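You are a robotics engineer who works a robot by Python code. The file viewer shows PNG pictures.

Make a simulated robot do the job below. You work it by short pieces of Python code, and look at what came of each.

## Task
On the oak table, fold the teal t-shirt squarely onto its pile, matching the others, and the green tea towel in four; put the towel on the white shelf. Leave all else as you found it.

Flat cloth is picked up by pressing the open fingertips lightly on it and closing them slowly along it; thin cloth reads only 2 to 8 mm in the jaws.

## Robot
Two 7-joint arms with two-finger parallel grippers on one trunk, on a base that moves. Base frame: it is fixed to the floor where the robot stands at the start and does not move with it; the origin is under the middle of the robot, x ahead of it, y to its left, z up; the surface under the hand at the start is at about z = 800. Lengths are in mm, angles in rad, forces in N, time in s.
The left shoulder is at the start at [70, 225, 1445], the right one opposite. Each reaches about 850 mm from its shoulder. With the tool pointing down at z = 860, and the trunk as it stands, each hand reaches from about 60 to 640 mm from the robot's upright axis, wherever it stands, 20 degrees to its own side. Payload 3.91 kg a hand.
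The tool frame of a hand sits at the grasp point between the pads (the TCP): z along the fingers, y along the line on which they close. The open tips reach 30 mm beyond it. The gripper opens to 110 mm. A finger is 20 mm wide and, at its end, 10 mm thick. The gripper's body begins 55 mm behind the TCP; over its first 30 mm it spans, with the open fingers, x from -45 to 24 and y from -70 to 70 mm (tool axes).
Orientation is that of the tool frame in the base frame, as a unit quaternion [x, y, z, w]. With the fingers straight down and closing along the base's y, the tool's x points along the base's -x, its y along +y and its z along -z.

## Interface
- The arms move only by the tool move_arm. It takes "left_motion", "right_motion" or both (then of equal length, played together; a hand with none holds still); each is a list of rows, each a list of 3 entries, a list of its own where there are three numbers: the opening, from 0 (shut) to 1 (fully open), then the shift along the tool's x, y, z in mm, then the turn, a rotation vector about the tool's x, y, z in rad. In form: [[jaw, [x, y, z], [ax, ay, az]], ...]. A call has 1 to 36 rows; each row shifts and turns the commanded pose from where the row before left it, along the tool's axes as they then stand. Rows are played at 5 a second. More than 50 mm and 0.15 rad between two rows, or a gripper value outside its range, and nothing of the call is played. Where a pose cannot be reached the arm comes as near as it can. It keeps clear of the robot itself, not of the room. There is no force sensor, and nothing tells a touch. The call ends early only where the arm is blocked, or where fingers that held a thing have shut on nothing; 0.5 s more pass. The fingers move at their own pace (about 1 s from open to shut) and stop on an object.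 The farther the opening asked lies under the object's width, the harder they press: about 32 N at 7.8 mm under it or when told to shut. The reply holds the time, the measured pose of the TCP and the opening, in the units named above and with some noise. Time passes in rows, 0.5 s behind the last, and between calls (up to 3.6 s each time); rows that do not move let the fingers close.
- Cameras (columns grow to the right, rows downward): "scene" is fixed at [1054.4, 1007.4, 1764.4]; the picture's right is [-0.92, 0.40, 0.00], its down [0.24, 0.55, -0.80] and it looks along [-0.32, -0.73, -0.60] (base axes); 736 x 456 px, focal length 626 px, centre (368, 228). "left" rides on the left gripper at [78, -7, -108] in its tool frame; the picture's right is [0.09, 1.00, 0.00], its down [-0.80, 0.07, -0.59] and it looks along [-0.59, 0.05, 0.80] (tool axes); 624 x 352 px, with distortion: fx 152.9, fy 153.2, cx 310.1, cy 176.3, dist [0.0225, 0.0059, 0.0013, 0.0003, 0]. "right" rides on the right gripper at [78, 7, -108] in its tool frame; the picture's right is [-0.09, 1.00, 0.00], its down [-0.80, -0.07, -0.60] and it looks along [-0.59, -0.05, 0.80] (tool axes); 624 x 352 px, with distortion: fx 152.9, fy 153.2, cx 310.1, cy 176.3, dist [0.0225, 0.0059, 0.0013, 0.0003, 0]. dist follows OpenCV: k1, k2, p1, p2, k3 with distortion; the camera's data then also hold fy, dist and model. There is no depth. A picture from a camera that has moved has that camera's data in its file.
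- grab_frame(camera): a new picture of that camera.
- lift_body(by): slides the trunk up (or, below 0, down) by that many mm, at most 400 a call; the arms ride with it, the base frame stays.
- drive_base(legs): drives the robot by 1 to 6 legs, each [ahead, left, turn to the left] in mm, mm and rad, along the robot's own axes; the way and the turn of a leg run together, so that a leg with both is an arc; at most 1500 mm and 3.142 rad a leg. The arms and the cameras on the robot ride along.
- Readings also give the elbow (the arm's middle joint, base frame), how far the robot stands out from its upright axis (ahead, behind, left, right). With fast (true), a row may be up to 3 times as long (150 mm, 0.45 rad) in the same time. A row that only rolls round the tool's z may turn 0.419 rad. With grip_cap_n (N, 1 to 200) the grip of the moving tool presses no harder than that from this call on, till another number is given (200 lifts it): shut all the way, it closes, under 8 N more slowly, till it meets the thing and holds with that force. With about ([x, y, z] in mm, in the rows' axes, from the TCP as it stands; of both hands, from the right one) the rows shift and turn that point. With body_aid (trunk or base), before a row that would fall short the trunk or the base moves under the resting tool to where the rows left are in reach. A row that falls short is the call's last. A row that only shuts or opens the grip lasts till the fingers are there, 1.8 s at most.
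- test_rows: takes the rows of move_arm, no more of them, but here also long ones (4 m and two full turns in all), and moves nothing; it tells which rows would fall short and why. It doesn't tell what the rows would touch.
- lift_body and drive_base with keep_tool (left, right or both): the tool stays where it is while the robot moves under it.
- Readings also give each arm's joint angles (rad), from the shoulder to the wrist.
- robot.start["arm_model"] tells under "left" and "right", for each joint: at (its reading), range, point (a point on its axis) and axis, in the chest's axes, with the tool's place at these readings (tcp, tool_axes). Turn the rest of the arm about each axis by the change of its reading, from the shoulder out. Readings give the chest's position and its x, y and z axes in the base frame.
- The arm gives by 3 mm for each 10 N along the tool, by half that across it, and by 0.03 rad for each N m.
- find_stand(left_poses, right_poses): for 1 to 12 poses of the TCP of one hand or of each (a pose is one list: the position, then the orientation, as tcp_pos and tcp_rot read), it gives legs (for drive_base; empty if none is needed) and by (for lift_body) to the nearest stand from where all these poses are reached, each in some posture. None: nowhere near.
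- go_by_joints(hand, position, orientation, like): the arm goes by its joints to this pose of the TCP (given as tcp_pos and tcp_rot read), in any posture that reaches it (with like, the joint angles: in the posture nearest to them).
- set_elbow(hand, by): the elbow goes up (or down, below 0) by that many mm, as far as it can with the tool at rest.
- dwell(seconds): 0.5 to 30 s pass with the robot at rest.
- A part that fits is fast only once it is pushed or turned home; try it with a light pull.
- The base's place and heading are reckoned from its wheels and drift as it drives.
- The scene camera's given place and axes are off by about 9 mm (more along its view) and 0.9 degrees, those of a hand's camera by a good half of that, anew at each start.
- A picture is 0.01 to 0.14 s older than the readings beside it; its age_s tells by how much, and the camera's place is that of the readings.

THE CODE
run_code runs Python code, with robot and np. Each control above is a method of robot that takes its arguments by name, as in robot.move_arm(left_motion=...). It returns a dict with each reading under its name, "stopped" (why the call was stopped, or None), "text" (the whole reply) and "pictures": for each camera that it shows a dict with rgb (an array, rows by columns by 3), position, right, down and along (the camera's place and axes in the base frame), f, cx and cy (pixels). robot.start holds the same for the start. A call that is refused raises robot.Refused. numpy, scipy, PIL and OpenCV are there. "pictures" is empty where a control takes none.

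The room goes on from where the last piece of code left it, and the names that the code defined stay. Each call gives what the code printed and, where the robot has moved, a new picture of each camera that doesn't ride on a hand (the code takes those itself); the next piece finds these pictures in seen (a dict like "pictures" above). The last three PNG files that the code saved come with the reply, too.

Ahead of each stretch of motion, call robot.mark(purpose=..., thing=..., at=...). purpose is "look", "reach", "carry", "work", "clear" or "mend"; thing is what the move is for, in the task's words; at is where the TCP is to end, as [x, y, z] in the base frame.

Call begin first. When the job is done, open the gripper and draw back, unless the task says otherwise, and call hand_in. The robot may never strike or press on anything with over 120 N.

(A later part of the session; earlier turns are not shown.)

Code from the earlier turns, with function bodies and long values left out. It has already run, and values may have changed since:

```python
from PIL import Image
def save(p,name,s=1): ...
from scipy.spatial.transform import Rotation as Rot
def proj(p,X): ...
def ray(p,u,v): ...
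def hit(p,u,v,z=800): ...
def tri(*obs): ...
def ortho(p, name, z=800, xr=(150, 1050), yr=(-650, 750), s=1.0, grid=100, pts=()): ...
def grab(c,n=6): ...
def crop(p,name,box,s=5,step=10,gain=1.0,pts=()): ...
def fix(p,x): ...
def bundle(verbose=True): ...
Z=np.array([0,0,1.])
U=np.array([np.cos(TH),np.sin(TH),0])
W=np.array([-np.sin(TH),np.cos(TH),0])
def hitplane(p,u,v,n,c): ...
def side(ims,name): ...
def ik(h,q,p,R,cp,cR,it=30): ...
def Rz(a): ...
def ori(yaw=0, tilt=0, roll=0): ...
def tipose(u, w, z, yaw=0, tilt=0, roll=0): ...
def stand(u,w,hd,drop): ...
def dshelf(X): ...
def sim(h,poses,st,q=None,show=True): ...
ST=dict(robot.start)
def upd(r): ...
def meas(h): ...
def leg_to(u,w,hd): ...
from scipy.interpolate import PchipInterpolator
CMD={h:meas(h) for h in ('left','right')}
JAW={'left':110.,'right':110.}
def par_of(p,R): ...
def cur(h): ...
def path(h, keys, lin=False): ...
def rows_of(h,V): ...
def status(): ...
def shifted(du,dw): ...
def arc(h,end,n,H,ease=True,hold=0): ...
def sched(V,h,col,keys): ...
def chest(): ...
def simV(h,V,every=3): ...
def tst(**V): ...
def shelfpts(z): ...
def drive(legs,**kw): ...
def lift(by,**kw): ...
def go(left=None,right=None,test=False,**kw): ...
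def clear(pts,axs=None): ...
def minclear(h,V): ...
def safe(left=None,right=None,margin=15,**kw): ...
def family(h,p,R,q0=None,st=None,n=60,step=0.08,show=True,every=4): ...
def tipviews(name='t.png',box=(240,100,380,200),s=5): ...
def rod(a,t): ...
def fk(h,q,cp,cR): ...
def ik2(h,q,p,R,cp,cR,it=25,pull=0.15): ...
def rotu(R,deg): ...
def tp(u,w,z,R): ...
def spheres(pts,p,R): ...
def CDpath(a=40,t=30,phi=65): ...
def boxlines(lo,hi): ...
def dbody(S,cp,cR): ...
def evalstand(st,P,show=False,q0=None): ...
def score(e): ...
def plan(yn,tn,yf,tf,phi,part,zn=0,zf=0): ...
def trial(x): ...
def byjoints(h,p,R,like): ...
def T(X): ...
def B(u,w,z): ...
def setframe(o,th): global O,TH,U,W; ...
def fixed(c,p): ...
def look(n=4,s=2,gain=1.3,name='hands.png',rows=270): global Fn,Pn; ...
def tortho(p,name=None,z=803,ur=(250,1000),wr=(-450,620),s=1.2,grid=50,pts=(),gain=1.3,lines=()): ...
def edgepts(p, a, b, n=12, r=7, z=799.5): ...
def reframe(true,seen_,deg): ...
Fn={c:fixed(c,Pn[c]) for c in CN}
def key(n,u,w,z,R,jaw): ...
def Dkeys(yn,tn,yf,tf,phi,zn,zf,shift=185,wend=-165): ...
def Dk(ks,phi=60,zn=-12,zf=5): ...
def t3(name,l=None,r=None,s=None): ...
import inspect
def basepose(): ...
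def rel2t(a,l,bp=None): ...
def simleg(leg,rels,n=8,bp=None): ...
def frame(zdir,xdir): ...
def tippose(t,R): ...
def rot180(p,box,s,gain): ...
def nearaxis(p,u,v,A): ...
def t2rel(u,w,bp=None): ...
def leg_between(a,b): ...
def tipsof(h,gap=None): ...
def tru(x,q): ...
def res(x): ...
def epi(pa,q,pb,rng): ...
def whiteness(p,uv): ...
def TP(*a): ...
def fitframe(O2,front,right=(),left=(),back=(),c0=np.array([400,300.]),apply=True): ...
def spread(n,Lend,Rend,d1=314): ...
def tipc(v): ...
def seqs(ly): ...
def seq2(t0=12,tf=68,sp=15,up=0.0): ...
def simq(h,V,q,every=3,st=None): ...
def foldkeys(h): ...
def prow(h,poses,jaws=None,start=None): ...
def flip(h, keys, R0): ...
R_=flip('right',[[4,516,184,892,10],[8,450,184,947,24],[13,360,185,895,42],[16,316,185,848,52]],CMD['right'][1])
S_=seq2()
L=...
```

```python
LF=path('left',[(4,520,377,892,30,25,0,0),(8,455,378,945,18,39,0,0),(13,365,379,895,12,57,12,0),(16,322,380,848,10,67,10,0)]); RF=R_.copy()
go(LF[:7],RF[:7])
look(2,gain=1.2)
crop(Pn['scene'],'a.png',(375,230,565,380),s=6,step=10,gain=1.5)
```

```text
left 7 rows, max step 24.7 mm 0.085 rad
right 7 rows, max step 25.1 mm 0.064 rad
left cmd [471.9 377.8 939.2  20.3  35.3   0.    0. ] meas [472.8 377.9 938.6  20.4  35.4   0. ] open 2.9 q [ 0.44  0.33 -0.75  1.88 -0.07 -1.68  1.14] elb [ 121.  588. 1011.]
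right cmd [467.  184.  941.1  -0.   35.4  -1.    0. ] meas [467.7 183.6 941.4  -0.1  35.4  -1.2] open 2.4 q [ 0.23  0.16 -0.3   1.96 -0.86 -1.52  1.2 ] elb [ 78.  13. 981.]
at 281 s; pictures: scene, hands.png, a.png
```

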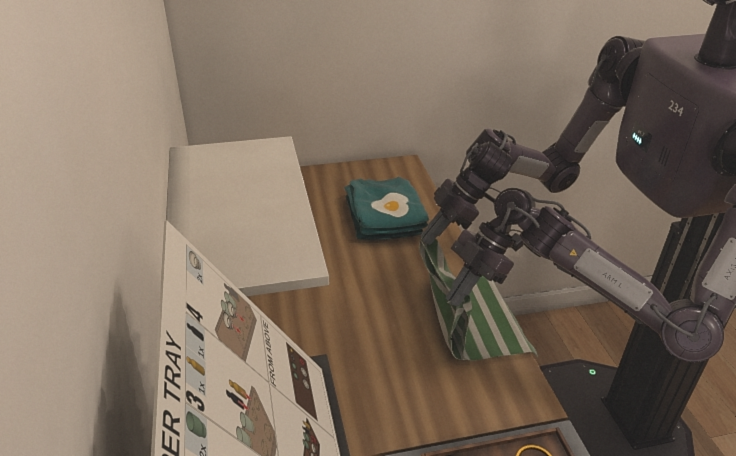

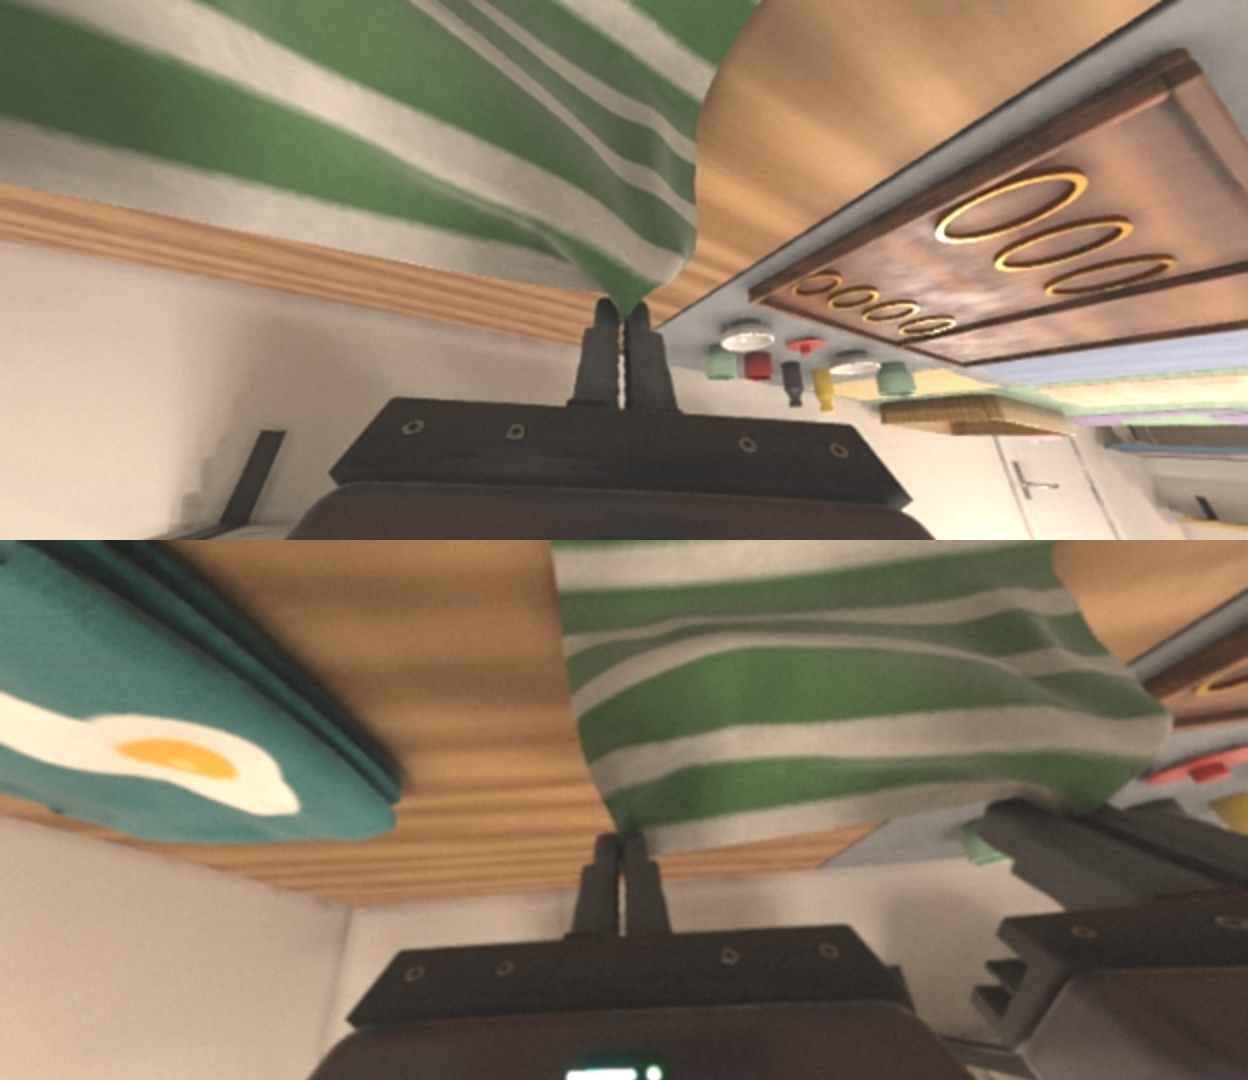

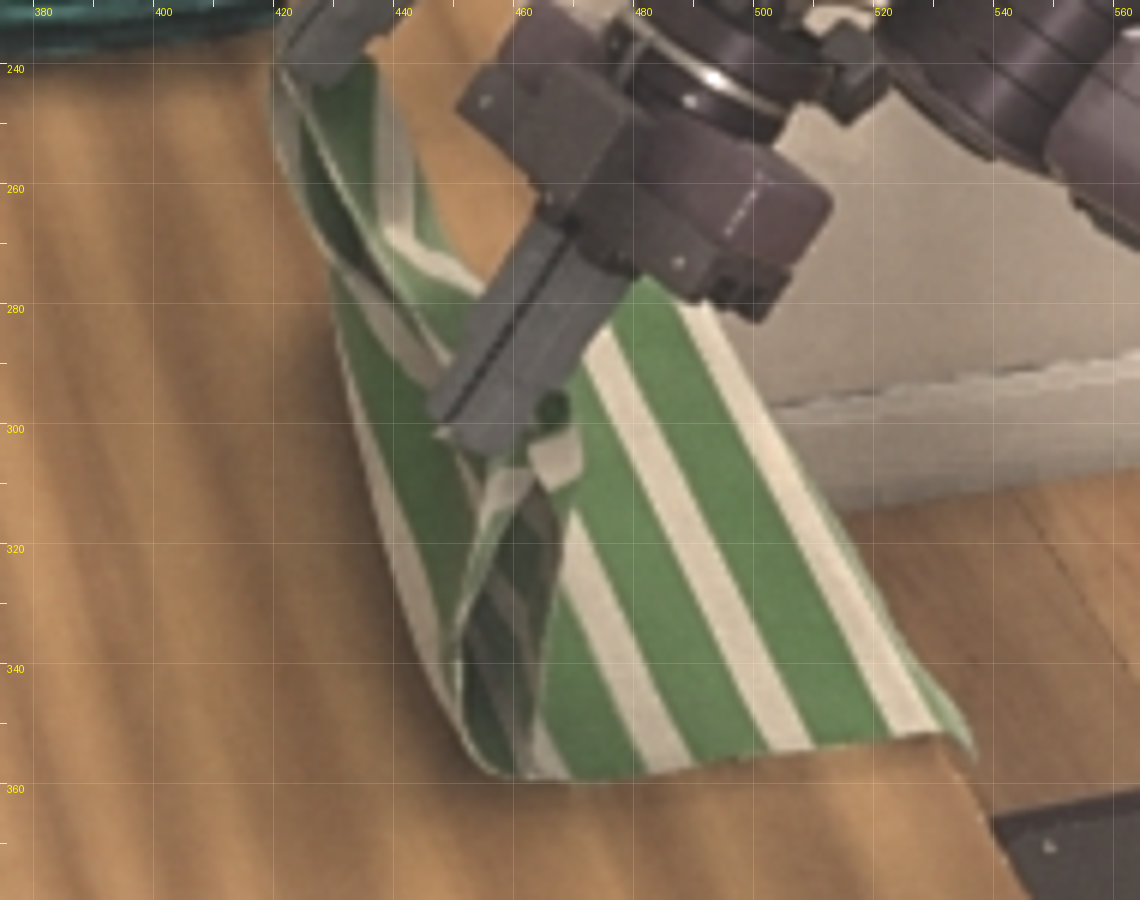

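```python
L=path('left',[(1,455,378,936,18,39,0,0),(6,368,380,887,12,57,12,0),(9,324,382,846,10,67,10,0)])
R_=path('right',[(1,450,184,941,0,39,-1,0),(6,362,185,890,0,57,-1,0),(9,317,186,846,0,67,-1,0)])
print(robot.test_rows(**{h+'_motion':prow(h,[tipose(*v[:6]) for v in V]+S_[h][6:]) for h,V in (('left',L),('right',R_))})['text'])
go(L,R_)
look(2,gain=1.3)
crop(Pn['scene'],'a.png',(405,250,575,380),s=7,step=10,gain=1.5)
```

```text
every row is in reach
left 9 rows, max step 22.9 mm 0.101 rad
right 9 rows, max step 23.8 mm 0.064 rad
left cmd [324. 382. 846.  10.  67.  10.   0.] meas [323.3 380.2 846.2  10.2  67.1  10.2] open 2.4 q [ 1.41  0.23 -2.56  2.07 -0.44 -1.76  3.02] elb [ 273.  564. 1203.]
right cmd [317. 186. 846.  -0.  67.  -1.   0.] meas [317.1 186.9 847.3   0.2  67.   -1.4] open 2.4 q [ 1.4   0.23 -2.56  2.09 -0.37 -1.78  2.9 ] elb [ 279.   -1. 1200.]
at 284 s; pictures: scene, hands.png, a.png
```

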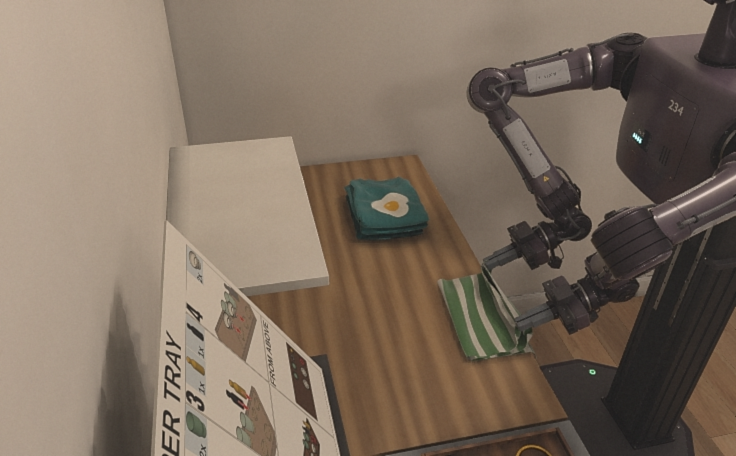

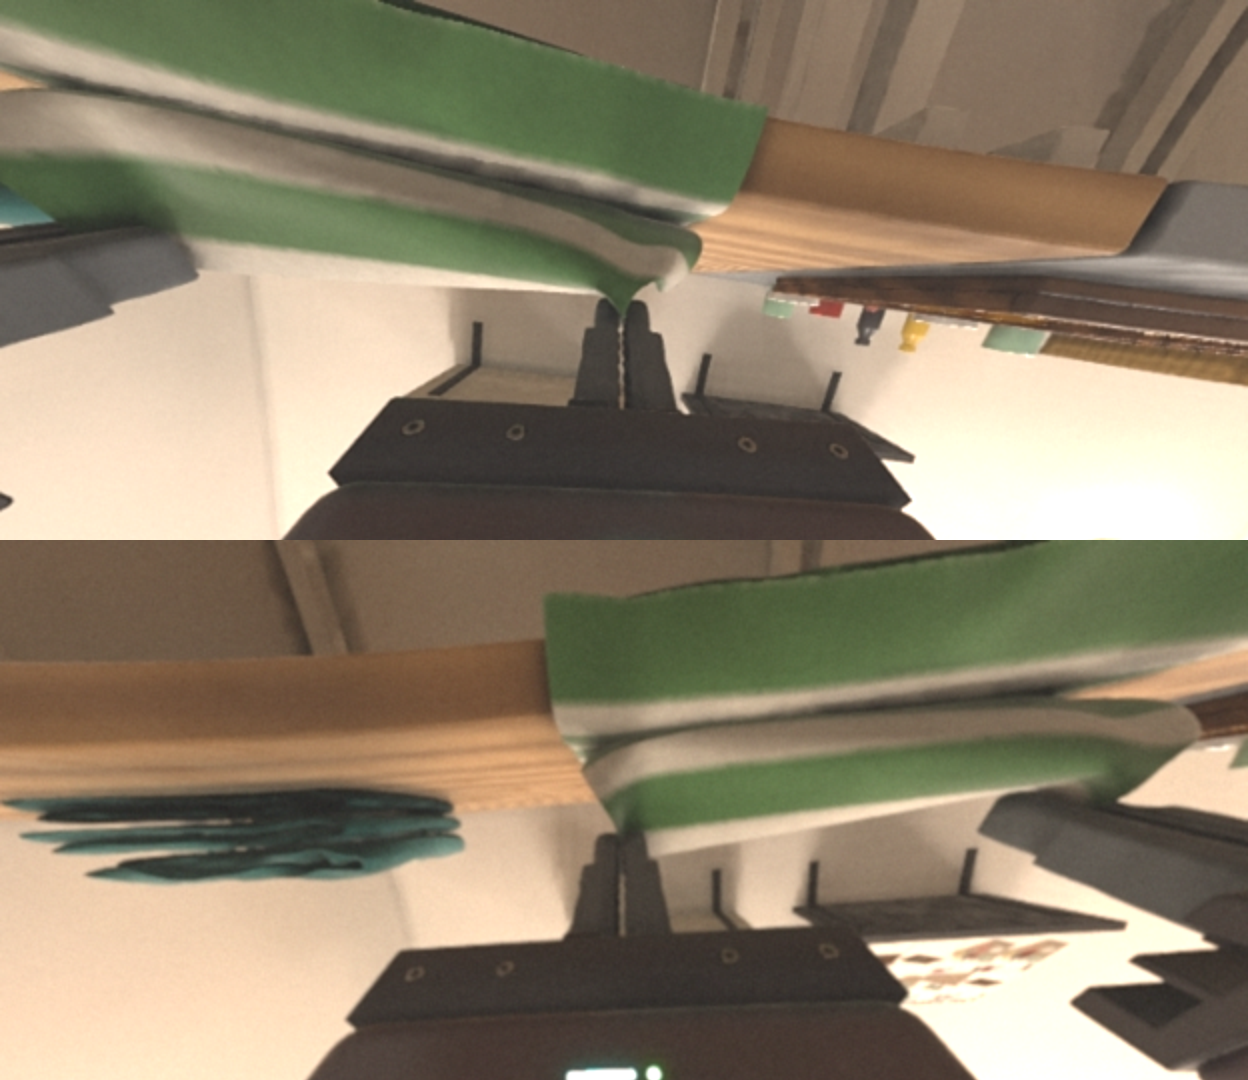

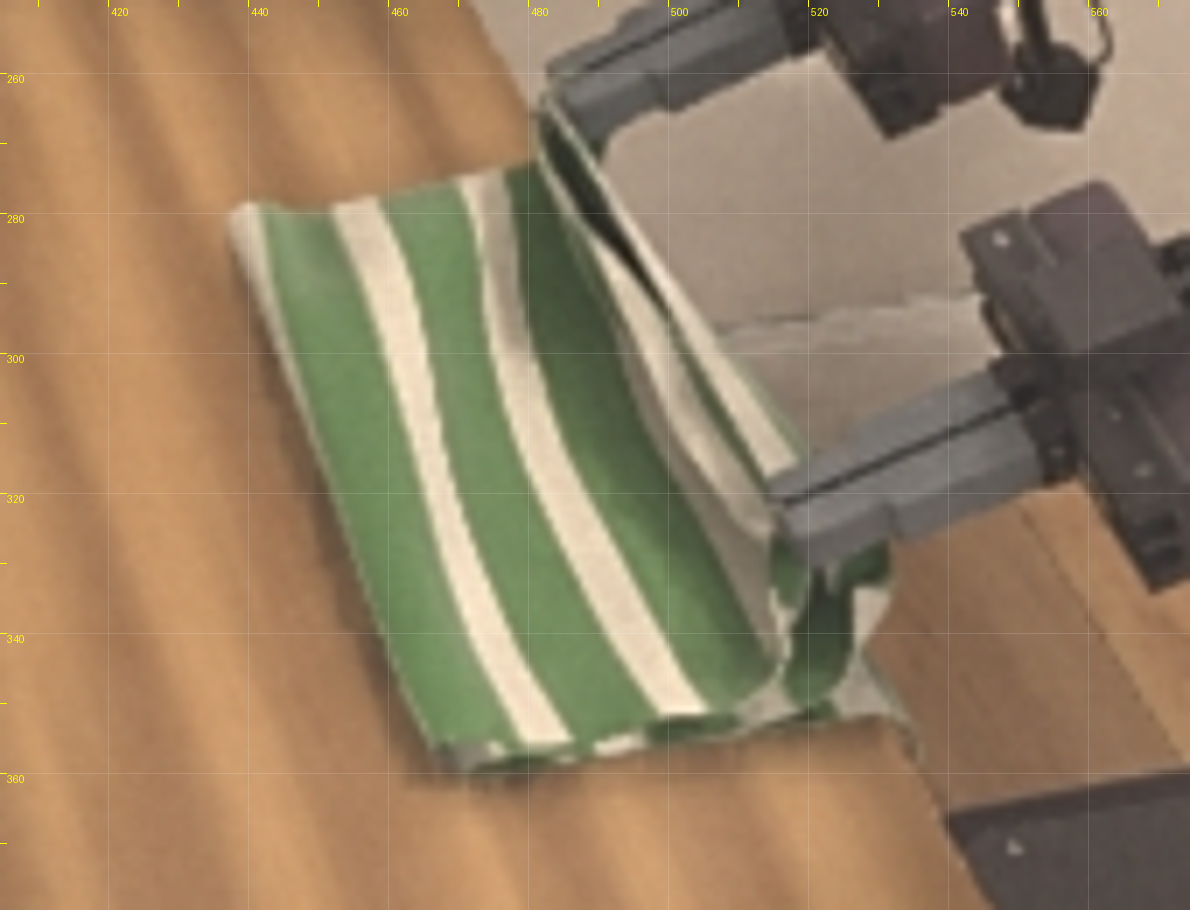

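```python
S=Fn['scene']
for nm,q,z in (('creaseR',(437,281),810),('creaseL',(465.5,357),809),('#3 R far',(452,279),815),('#3 R near',(458.5,278),817),('#3 mid far',(464,315),807),('#3 mid near',(468,313),807),('#3 L far',(478.5,355.5),809),('#3 L near',(486,355.5),809),('#2 L far',(498.5,351.5),810),('#2 L near',(505.5,351.3),810),('#2 mid far',(479.5,320),806),('#2 mid near',(484.5,318),806),('low #7 near',(530,351.7),803)):
    print(nm,T(hit(S,*q,z)).round(1))
t3('flap L',l=(384,55),s=(536,358))
for h,q in (('left',(384,55)),('right',(272,27)),('right',(400,19)),('left',(250,13))):
    p=Fn[h]; o=T(p['position']); d=T(p['position']+ray(p,*q))-o; print(h,q,[(o+d*(uu-o[0])/d[0]).round() for uu in (275,285)])
for tf,uf,zf in ((67,280,820),(72,275,815),(60,275,815),(55,270,812)):
    L=path('left',[(5,uf+6,384,zf,5,tf,5,0)]); R_=path('right',[(5,uf,186,zf,0,tf,-1,0)])
    print(tf,tst(left=L,right=R_)[:200])
fam={h:family(h,*CMD[h],every=6) for h in ('left',)}
```

```text
creaseR [421.7 170.6 810. ]
creaseL [435.9 403.8 809. ]
#3 R far [387.5 176.2 815. ]
#3 R near [372.4 178.  817. ]
#3 mid far [396.8 286.7 807. ]
#3 mid near [386.  282.6 807. ]
#3 L far [408.5 405.4 809. ]
#3 L near [393.5 408.6 809. ]
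#2 L far [364.7 404.5 810. ]
#2 L near [350.4 406.9 810. ]
#2 mid far [368.4 307.2 806. ]
#2 mid near [355.5 303.7 806. ]
low #7 near [297.4 412.6 803. ]
flap L [279.5 413.5 780.1] [[-1.0, 0.5], [0.2, 0.2]]
left (384, 55) [array([275., 412., 782.]), array([285., 416., 777.])]
right (272, 27) [array([275., 170., 772.]), array([285., 169., 766.])]
right (400, 19) [array([275., 249., 776.]), array([285., 254., 770.])]
left (250, 13) [array([275., 332., 777.]), array([285., 329., 771.])]
67 left hand would fall short: row 4 (row 4: joint 3, 7 at its end (1 is at the shoulder); short by 10.0 mm and 0.017 rad; another posture of the arm reaches the last pose; with body_aid the robot looks 
72 left hand would fall short: row 2, 5 (row 2: joint 3, 7 at its end (1 is at the shoulder); short by 12.0 mm and 0.017 rad; another posture of the arm reaches the last pose; with body_aid the robot loo
60 every row is in reach
55 every row is in reach
unreached 15.729045834182731 0.015658697617206896
at 284 s; pictures: scene
```

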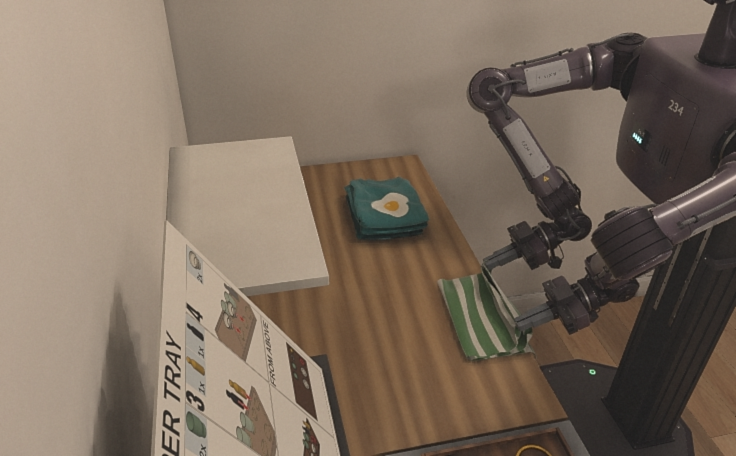

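```python
from scipy.spatial.transform import RotationSpline, Slerp
def gpath(h,keys,lin=False,start=None):
    # keys: (row,(u,w,z) of the tip centre,R,jaw)
    p,R=start or CMD[h]; t=[0]+[k[0] for k in keys]; X=np.array([np.r_[T(p+30*R[:,2]),JAW[h]]]+[np.r_[k[1],k[3]] for k in keys],float)
    tt=np.arange(1,t[-1]+1); Xs=np.stack([np.interp(tt,t,X[:,j]) for j in range(4)],1) if lin else PchipInterpolator(t,X)(tt)
    Rs=Slerp(t,Rot.from_matrix([R]+[k[2] for k in keys]))(tt).as_matrix()
    return np.array([np.r_[par_of(*tippose(x[:3],r)),x[3]] for x,r in zip(Xs,Rs)])
def hand(h,inw,tilt,tw=0):
    o=1 if h=='left' else -1
    return ori(-o*inw,tilt,0)@Rot.from_rotvec([0,0,np.radians(o*tw)]).as_matrix()
print((hand('left',0,67,-20)[:,0]@np.stack([U,W,Z],1)).round(2),(CMD['left'][1][:,0]@np.stack([U,W,Z],1)).round(2))
for inw in (20,32):
  for h,w,d,tw in (('left',380,4,-20),('right',185,10,0)):
    z0=942 if h=='left' else 947; u0=455 if h=='left' else 450
    ks=[(4,(375,w,905),hand(h,8,52,tw*.3),0),(8,(u0,w,z0+12),hand(h,inw*.8,32,tw),0),(10,(u0+35,w,z0-d-4),hand(h,inw,28,tw),0),(12,(u0+d,w,z0-d),hand(h,inw,34,tw),0),(17,(365+d,w,897-d),hand(h,inw,54,tw),0),(21,(310,w,845),hand(h,inw,68,tw),0),(24,(280,w,828),hand(h,inw,74,tw),0)]
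    V=gpath(h,ks); print(inw,h,tst(**{h:V})[:160],max(np.linalg.norm(r[2]) for r in rows_of(h,V)[0])); simq(h,V,ST[h+'_joint angles'],4)
```

```text
[-0.37 -0.34 -0.86] [-0.38 -0.07 -0.92]
20 left every row is in reach 0.09657700413414909
4 q [ 1.81  0.43 -2.52  2.23 -0.43 -1.16  2.86] err 0 m 0.05 elb [ 259.  619. 1318.] j5 [ 223.  427. 1109.] [431. 765.]
8 q [ 1.84  0.66 -2.09  1.98 -0.84 -0.4   2.85] err 0 m 0.16 elb [ 226.  675. 1323.] j5 [ 332.  434. 1212.] [297. 771.]
12 q [ 1.79  0.7  -2.11  1.97 -0.73 -0.43  2.69] err 0 m 0.31 elb [ 222.  685. 1308.] j5 [ 333.  450. 1189.] [298. 779.]
16 q [ 1.6   0.88 -2.39  2.22  0.11 -0.89  2.08] err 0 m 0.18 elb [ 187.  726. 1257.] j5 [ 219.  502. 1083.] [413. 790.]
20 q [ 0.99  0.78 -2.44  2.06  1.28 -0.68  1.14] err 0 m 0.13 elb [ 163.  705. 1131.] j5 [ 85. 502. 945.] [518. 798.]
24 q [ 0.53  0.78 -2.15  1.88  1.39 -0.32  0.98] err 0 m 0.07 elb [  88.  703. 1067.] j5 [ 17. 491. 890.] [585. 801.]
20 right every row is in reach 0.0939228605861107
4 q [ 1.75  0.48 -2.43  2.23 -0.52 -1.2   2.76] err 0 m 0.13 elb [ 264.  -72. 1298.] j5 [ 225.  138. 1108.] [424. 295.]
8 q [ 1.9   0.63 -2.14  2.01 -0.84 -0.39  2.58] err 0 m 0.42 elb [ 236. -109. 1337.] j5 [ 327.  134. 1217.] [302. 258.]
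12 q [ 1.83  0.67 -2.17  1.97 -0.71 -0.43  2.4 ] err 0 m 0.40 elb [ 235. -118. 1319.] j5 [ 334.  116. 1189.] [297. 249.]
16 q [ 1.63  0.81 -2.43  2.2   0.11 -0.92  1.82] err 0 m 0.13 elb [ 211. -154. 1264.] j5 [ 230.   64. 1081.] [408. 213.]
20 q [ 0.98  0.73 -2.45  2.05  1.34 -0.72  0.77] err 0 m 0.12 elb [ 178. -137. 1125.] j5 [ 87.  62. 941.] [513. 230.]
24 q [ 0.47  0.77 -2.1   1.88  1.4  -0.32  0.6 ] err 0 m 0.07 elb [  89. -143. 1059.] j5 [ 17.  75. 889.] [585. 224.]
32 left every row is in reach 0.10062824627321187
4 q [ 1.81  0.43 -2.52  2.23 -0.43 -1.16  2.86] err 0 m 0.05 elb [ 259.  619. 1318.] j5 [ 223.  427. 1109.] [431. 765.]
8 q [ 2.    0.64 -2.31  1.99 -0.62 -0.27  2.69] err 0 m 0.26 elb [ 218.  671. 1357.] j5 [ 332.  455. 1209.] [292. 785.]
12 q [ 1.91  0.71 -2.29  1.96 -0.52 -0.27  2.47] err 0 m 0.28 elb [ 213.  688. 1333.] j5 [ 337.  476. 1186.] [289. 796.]
16 q [ 1.62  0.99 -2.4   2.2   0.11 -0.62  1.88] err 0 m 0.17 elb [ 161.  747. 1260.] j5 [ 225.  531. 1084.] [401. 814.]
20 q [ 1.05  0.97 -2.39  2.08  0.93 -0.42  1.24] err 0 m 0.17 elb [ 134.  743. 1164.] j5 [108. 543. 962.] [505. 826.]
24 q [ 0.71  0.89 -2.29  1.9   1.21 -0.18  1.11] err 0 m 0.25 elb [ 105.  727. 1106.] j5 [ 43. 539. 900.] [572. 831.]
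32 right every row is in reach 0.11598591003916812
4 q [ 1.75  0.48 -2.43  2.23 -0.52 -1.2   2.76] err 0 m 0.13 elb [ 264.  -72. 1298.] j5 [ 225.  138. 1108.] [424. 295.]
8 q [ 2.04  0.62 -2.33  2.02 -0.62 -0.28  2.41] err 0 m 0.23 elb [ 226. -108. 1367.] j5 [ 328.  111. 1215.] [296. 259.]
12 q [ 1.93  0.69 -2.31  1.96 -0.52 -0.28  2.16] err 0 m 0.25 elb [ 225. -125. 1337.] j5 [ 339.   89. 1186.] [288. 242.]
16 q [ 1.61  0.95 -2.41  2.18  0.13 -0.64  1.56] err 0 m 0.15 elb [ 181. -182. 1259.] j5 [ 234.   33. 1078.] [397. 185.]
20 q [ 1.04  0.94 -2.4   2.08  0.98 -0.46  0.88] err 0 m 0.16 elb [ 150. -180. 1158.] j5 [110.  21. 958.] [505. 187.]
24 q [ 0.69  0.86 -2.29  1.9   1.25 -0.21  0.74] err 0 m 0.22 elb [ 116. -165. 1099.] j5 [ 44.  25. 898.] [572. 202.]
at 284 s; pictures: scene
```

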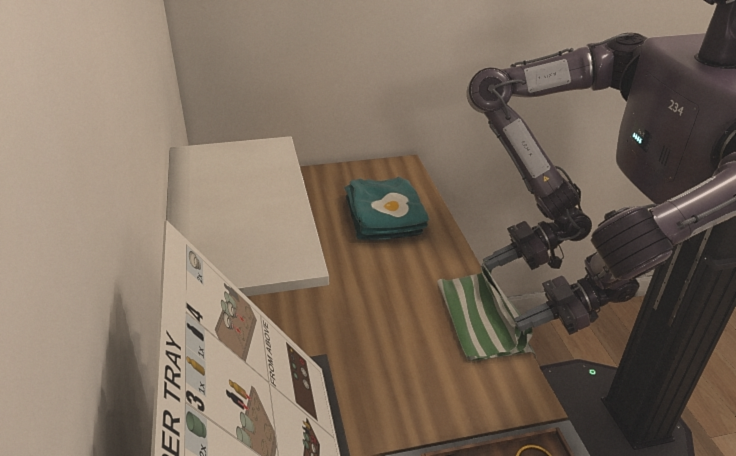

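```python
inw=30
L=gpath('left',[(4,(378,380,912),hand('left',8,52,-6),0),(8,(445,379,955),hand('left',24,33,-18),0),(11,(510,378,928),hand('left',inw,26,-24),0)])
R_=gpath('right',[(4,(372,185,915),hand('right',8,52),0),(8,(440,184,962),hand('right',24,33),0),(11,(508,184,933),hand('right',inw,26),0)])
robot.mark(purpose='mend',thing='green tea towel',at=tipose(*R_[-1,:6])[0].tolist())
safe(L,R_)
look(2,gain=1.3)
crop(Pn['scene'],'a.png',(375,230,565,380),s=6,step=10,gain=1.5)
```

```text
every row is in reach {'left': array([223., 750.]), 'right': array([224., 230.])}
left 11 rows, max step 28.2 mm 0.095 rad
right 11 rows, max step 29.9 mm 0.108 rad
left cmd [510.  378.  924.   -3.6  23.6  11.2   0. ] meas [509.8 377.7 921.6  -3.2  23.6  11.1] open 2.8 q [ 1.72  0.6  -2.01  1.66 -0.81 -0.14  2.5 ] elb [ 239.  662. 1296.]
right cmd [508.  184.  928.6  30.   26.    0.    0. ] meas [508.2 186.1 929.   30.   25.8  -0.2] open 2.4 q [ 1.76  0.61 -2.05  1.7  -0.8  -0.13  2.12] elb [ 245. -102. 1306.]
at 288 s; pictures: scene, hands.png, a.png
```

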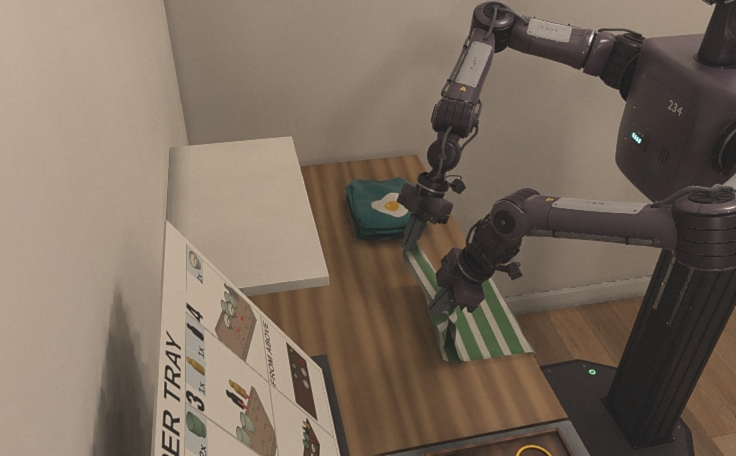

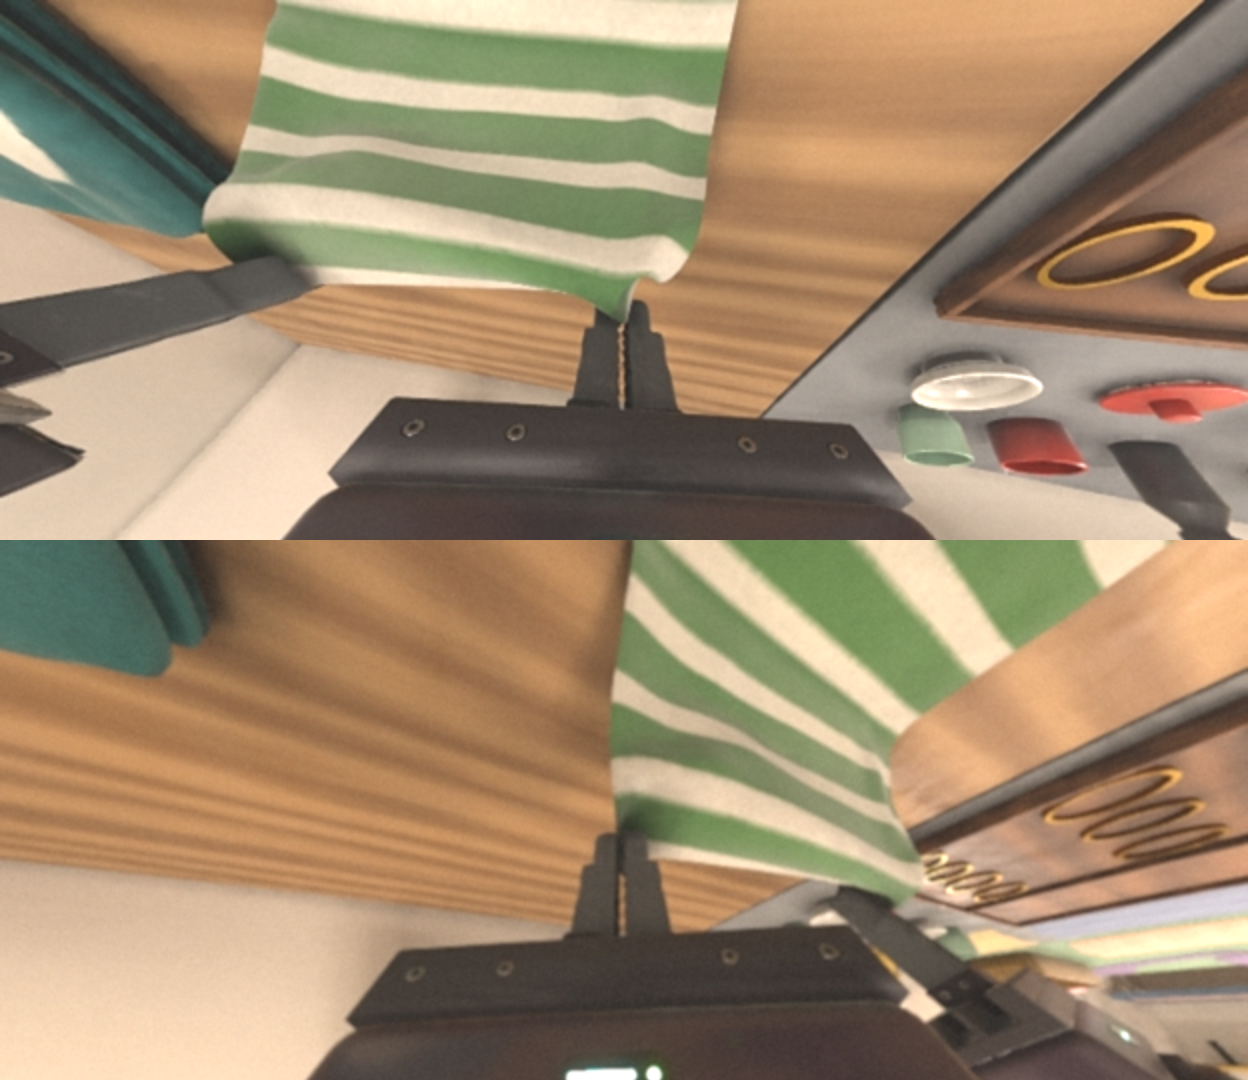

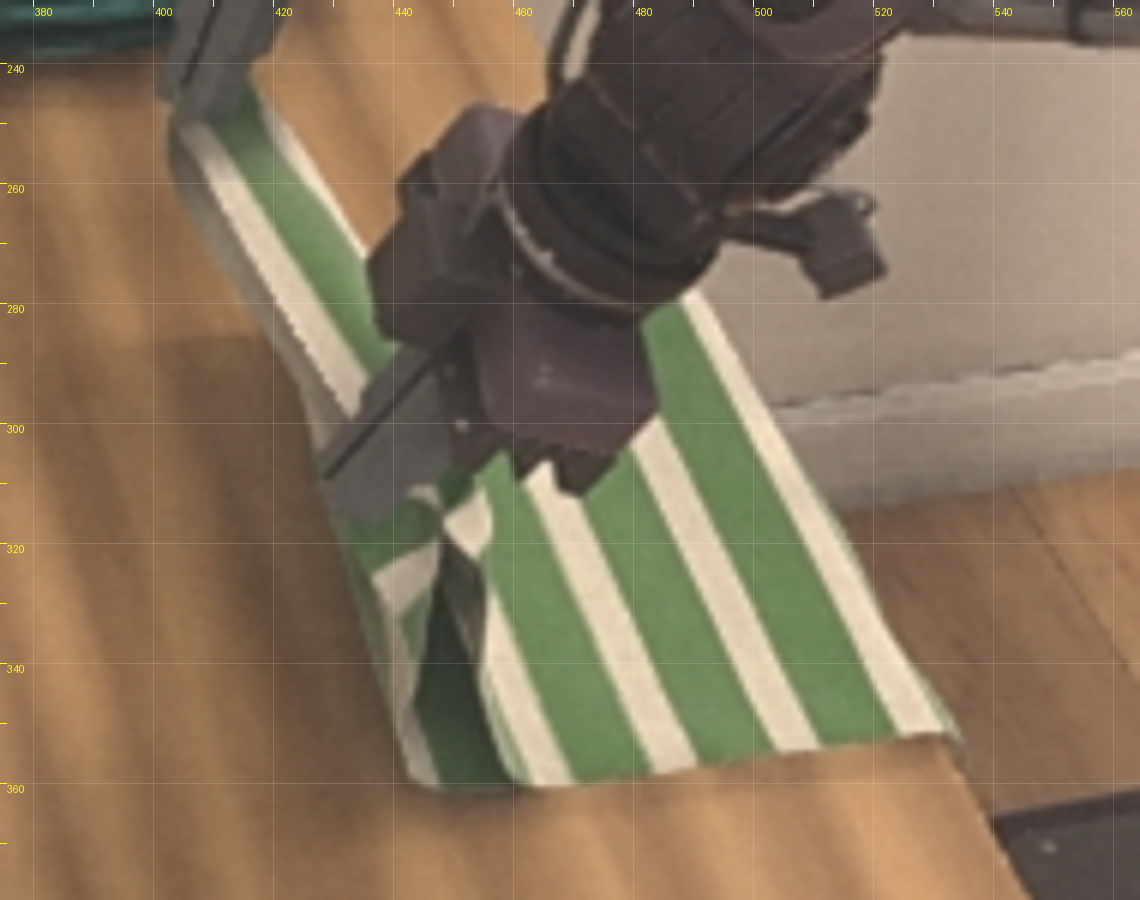

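```python
crop(Pn['left'],'a.png',(90,0,200,150),s=7,step=10,gain=1.3)
crop(Pn['right'],'b.png',(280,0,390,170),s=6,step=10,gain=1.6)
for q in ((487,278.5),(491,277),(523.5,352),(530,351.5)): print(T(hit(Fn['scene'],*q,810 if q[1]<300 else 803)).round(1))
```

```text
[303.9 185.7 810. ]
[292.7 182.6 810. ]
[311.  410.6 803. ]
[297.2 412.1 803. ]
at 288 s; pictures: a.png, b.png
```

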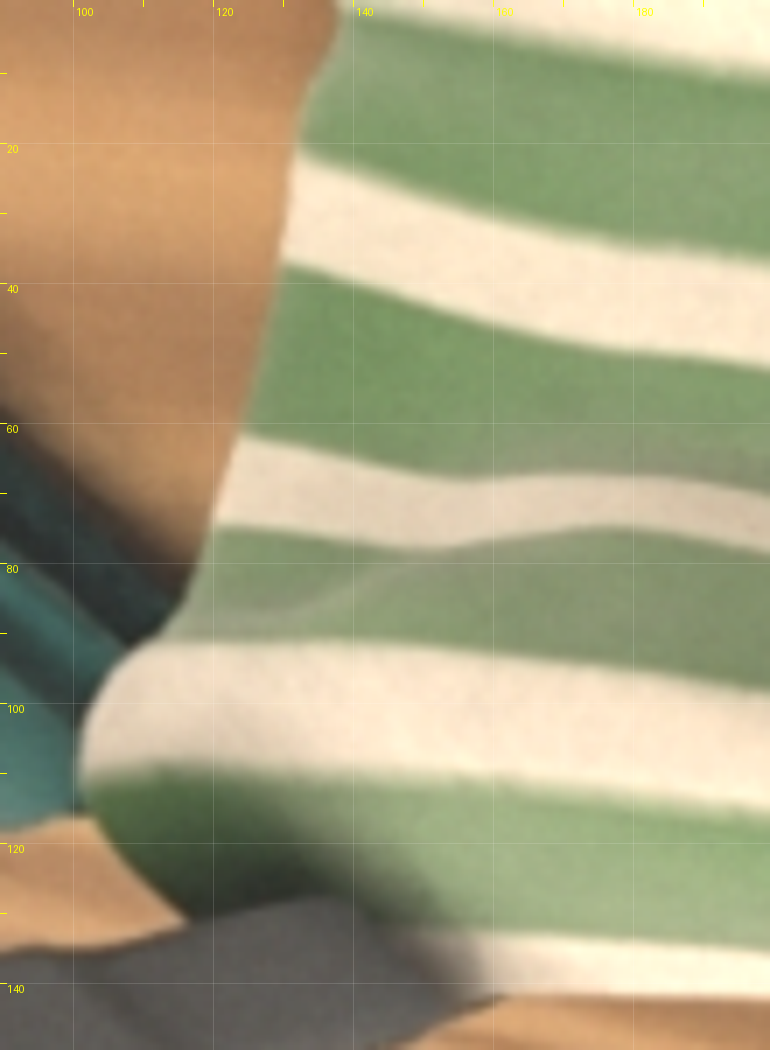

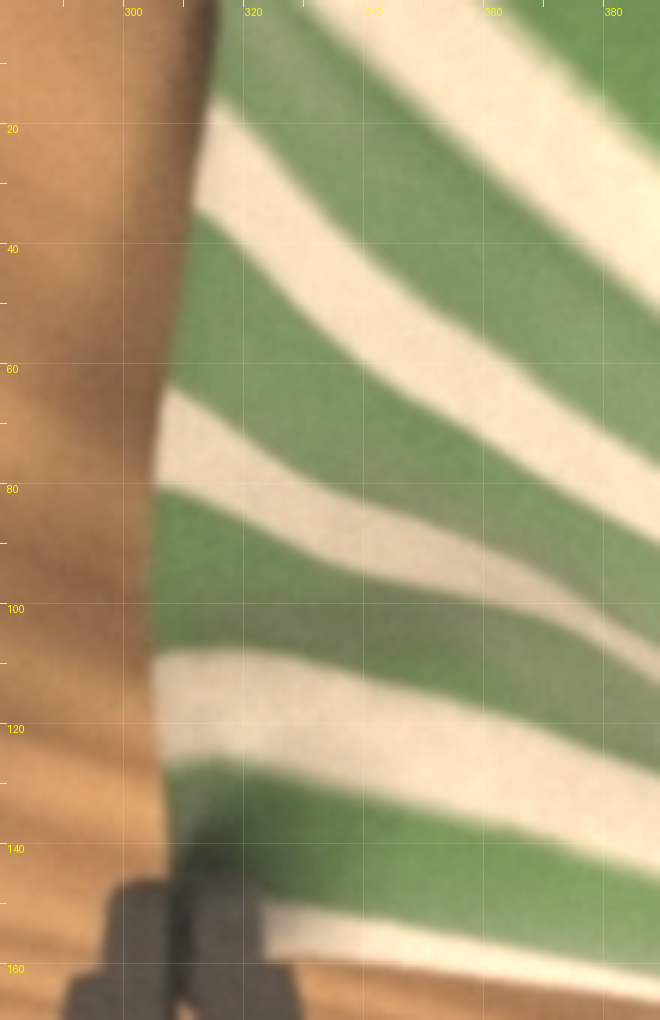

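```python
look(200)
status()
print(basepose())
```

```text
left cmd [510.  378.  924.   -3.6  23.6  11.2   0. ] meas [509.8 377.7 921.6  -3.2  23.6  11.1] open 2.8 q [ 1.72  0.6  -2.01  1.66 -0.81 -0.14  2.5 ] elb [ 239.  662. 1296.]
right cmd [508.  184.  928.6  30.   26.    0.    0. ] meas [508.2 186.1 929.   30.   25.8  -0.2] open 2.4 q [ 1.76  0.61 -2.05  1.7  -0.8  -0.13  2.12] elb [ 245. -102. 1306.]
(np.float64(-81.261344379161), np.float64(280.17911758160284), np.float64(0.9604724772328712))
at 288 s; pictures: hands.png
```

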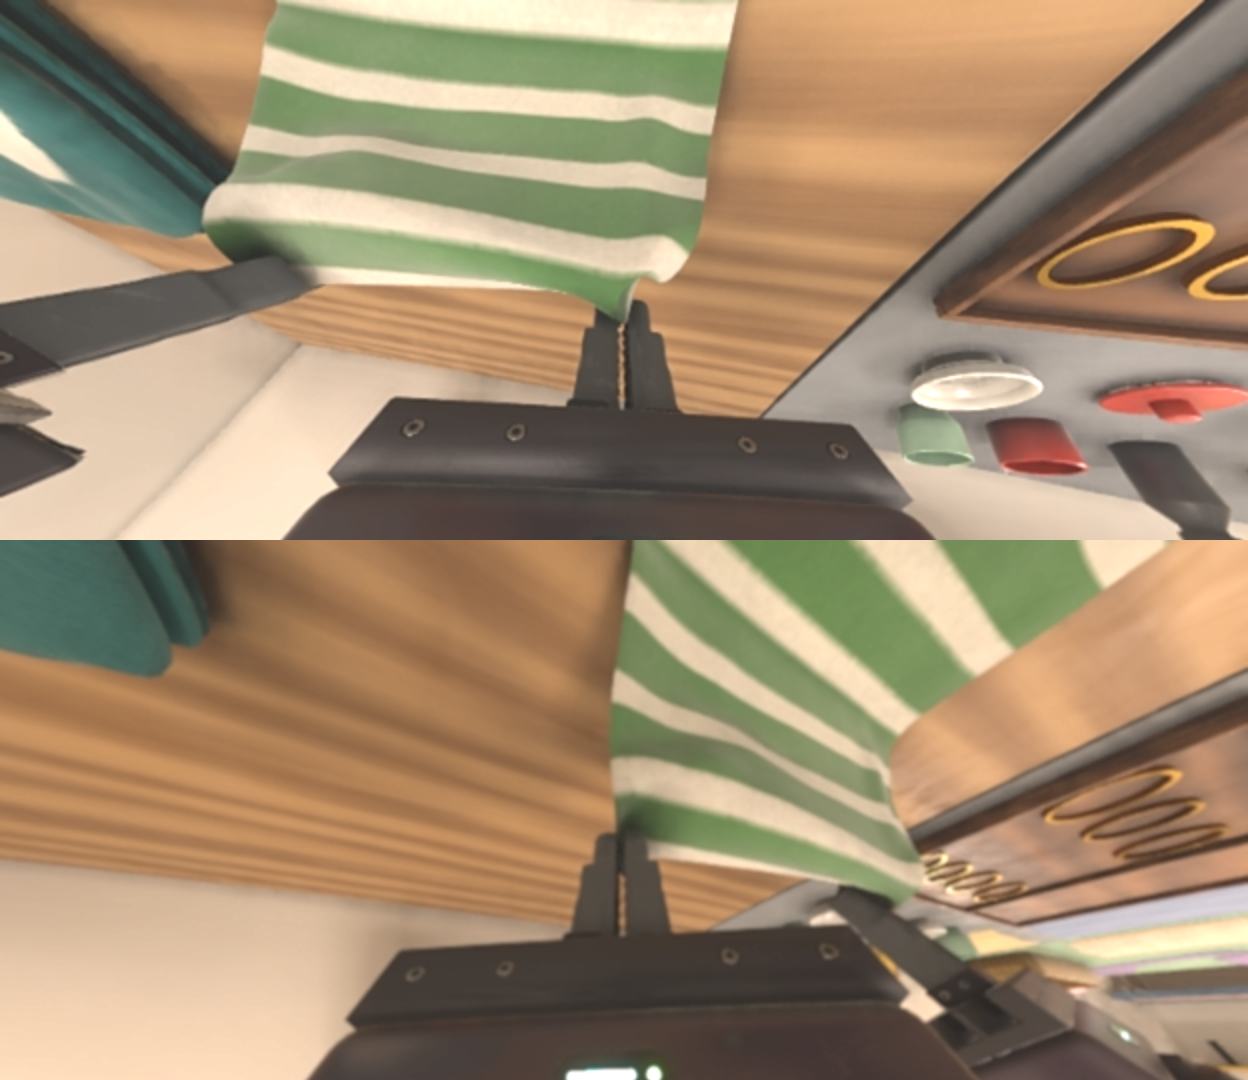

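```python
im=tortho(Fn['scene'],None,z=803,ur=(220,700),wr=(60,560),s=2)
c=Image.fromarray(np.clip(Pn['scene']['rgb']*1.2,0,255).astype(np.uint8))
p=proj(Fn['scene'],B((420,280,850))); print(p)
c=c.crop((int(p[0])-110,int(p[1])-110,int(p[0])+110,int(p[1])+90)).resize((1056,960),Image.BICUBIC)
side([im,c],'scene.png')
Lk=[(3,(457,380,934),hand('left',30,34,-24),0),(6,(387,382,918),hand('left',30,50,-24),0),(9,(332,383,875),hand('left',30,62,-22),0),(12,(303,383,841),hand('left',30,68,-20),0)]
Rk=[(3,(455,184,941),hand('right',30,34),0),(6,(385,184,925),hand('right',30,50),0),(9,(330,184,880),hand('right',30,62),0),(12,(300,184,842),hand('right',30,68),0)]
L=gpath('left',Lk); R_=gpath('right',Rk)
print(tst(left=L,right=R_))
import inspect
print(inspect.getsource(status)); 
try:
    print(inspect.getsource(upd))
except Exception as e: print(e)
print(JAW)
```

```text
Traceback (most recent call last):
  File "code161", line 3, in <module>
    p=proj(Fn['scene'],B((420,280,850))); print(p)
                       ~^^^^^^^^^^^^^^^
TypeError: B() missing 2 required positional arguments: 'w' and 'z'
at 288 s; pictures: none, as the robot has not moved
```

```python
im=tortho(Fn['scene'],None,z=803,ur=(220,700),wr=(60,560),s=2)
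c=Image.fromarray(np.clip(Pn['scene']['rgb']*1.2,0,255).astype(np.uint8))
p=proj(Fn['scene'],B(420,280,850)); print(p)
c=c.crop((int(p[0])-110,int(p[1])-110,int(p[0])+110,int(p[1])+90)).resize((1056,960),Image.BICUBIC)
side([im,c],'scene.png')
Lk=[(3,(457,380,934),hand('left',30,34,-24),0),(6,(387,382,918),hand('left',30,50,-24),0),(9,(332,383,875),hand('left',30,62,-22),0),(12,(303,383,841),hand('left',30,68,-20),0)]
Rk=[(3,(455,184,941),hand('right',30,34),0),(6,(385,184,925),hand('right',30,50),0),(9,(330,184,880),hand('right',30,62),0),(12,(300,184,842),hand('right',30,68),0)]
L=gpath('left',Lk); R_=gpath('right',Rk)
print(tst(left=L,right=R_))
print(JAW)
```

```text
[454.906 299.974]
every row is in reach
{'left': np.float64(0.0), 'right': np.float64(0.0)}
at 288 s; pictures: scene
```

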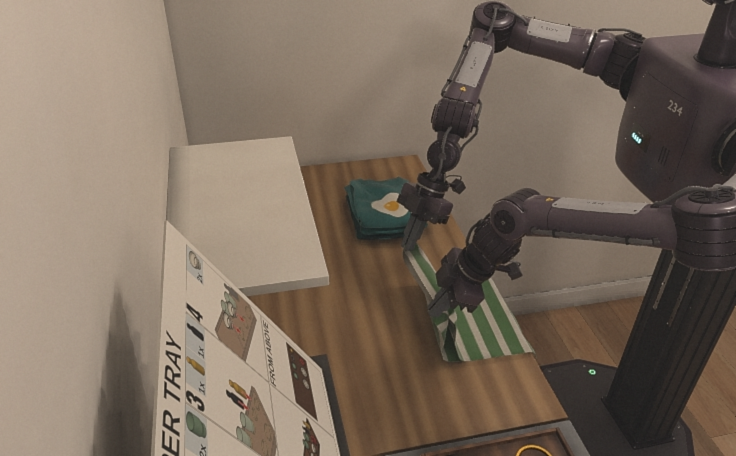

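```python
side([im,c],'sv.png')
print(simq('left',L,ST['left_joint angles']).round(2)); print(simq('right',R_,ST['right_joint angles']).round(2))
```

```text
3 q [ 1.72  0.8  -2.05  1.97 -0.67 -0.36  2.48] err 0 m 0.52 elb [ 209.  708. 1289.] j5 [ 337.  476. 1182.] [293. 793.]
6 q [ 1.52  1.07 -2.24  2.24  0.02 -0.66  1.94] err 0 m 0.27 elb [ 145.  759. 1246.] j5 [ 224.  530. 1096.] [400. 812.]
9 q [ 1.11  1.02 -2.37  2.17  0.85 -0.51  1.29] err 0 m 0.20 elb [ 132.  753. 1179.] j5 [119. 539. 989.] [488. 823.]
12 q [ 0.85  0.94 -2.32  2.02  1.1  -0.35  1.13] err 0 m 0.24 elb [ 120.  737. 1131.] j5 [ 73. 537. 933.] [538. 826.]
[ 0.85  0.94 -2.32  2.02  1.1  -0.35  1.13]
3 q [ 1.77  0.8  -2.08  1.99 -0.68 -0.37  2.12] err 0 m 0.49 elb [ 218. -147. 1298.] j5 [ 336.   89. 1189.] [294. 220.]
6 q [ 1.57  1.05 -2.27  2.27  0.01 -0.71  1.56] err 0 m 0.24 elb [ 160. -199. 1252.] j5 [ 225.   35. 1103.] [400. 168.]
9 q [ 1.12  0.99 -2.39  2.19  0.91 -0.56  0.88] err 0 m 0.17 elb [ 149. -190. 1175.] j5 [118.  26. 990.] [488. 177.]
12 q [ 0.83  0.91 -2.33  2.03  1.15 -0.38  0.75] err 0 m 0.24 elb [ 133. -173. 1123.] j5 [ 70.  29. 932.] [540. 194.]
[ 0.83  0.91 -2.33  2.03  1.15 -0.38  0.75]
at 288 s; pictures: none, as the robot has not moved
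```

```python
look(201,name=None)
im=tortho(Fn['scene'],None,z=803,ur=(220,700),wr=(60,560),s=2)
c=Image.fromarray(np.clip(Pn['scene']['rgb']*1.2,0,255).astype(np.uint8))
p=proj(Fn['scene'],B(420,280,850))
c=c.crop((int(p[0])-90,int(p[1])-100,int(p[0])+100,int(p[1])+90)).resize((950,950),Image.BICUBIC)
o=Image.new('RGB',(im.width+c.width,max(im.height,c.height))); o.paste(im,(0,0)); o.paste(c,(im.width,0)); o.save('sv2.png')
print(o.size)
```

```text
(1950, 960)
at 288 s; pictures: sv2.png
```

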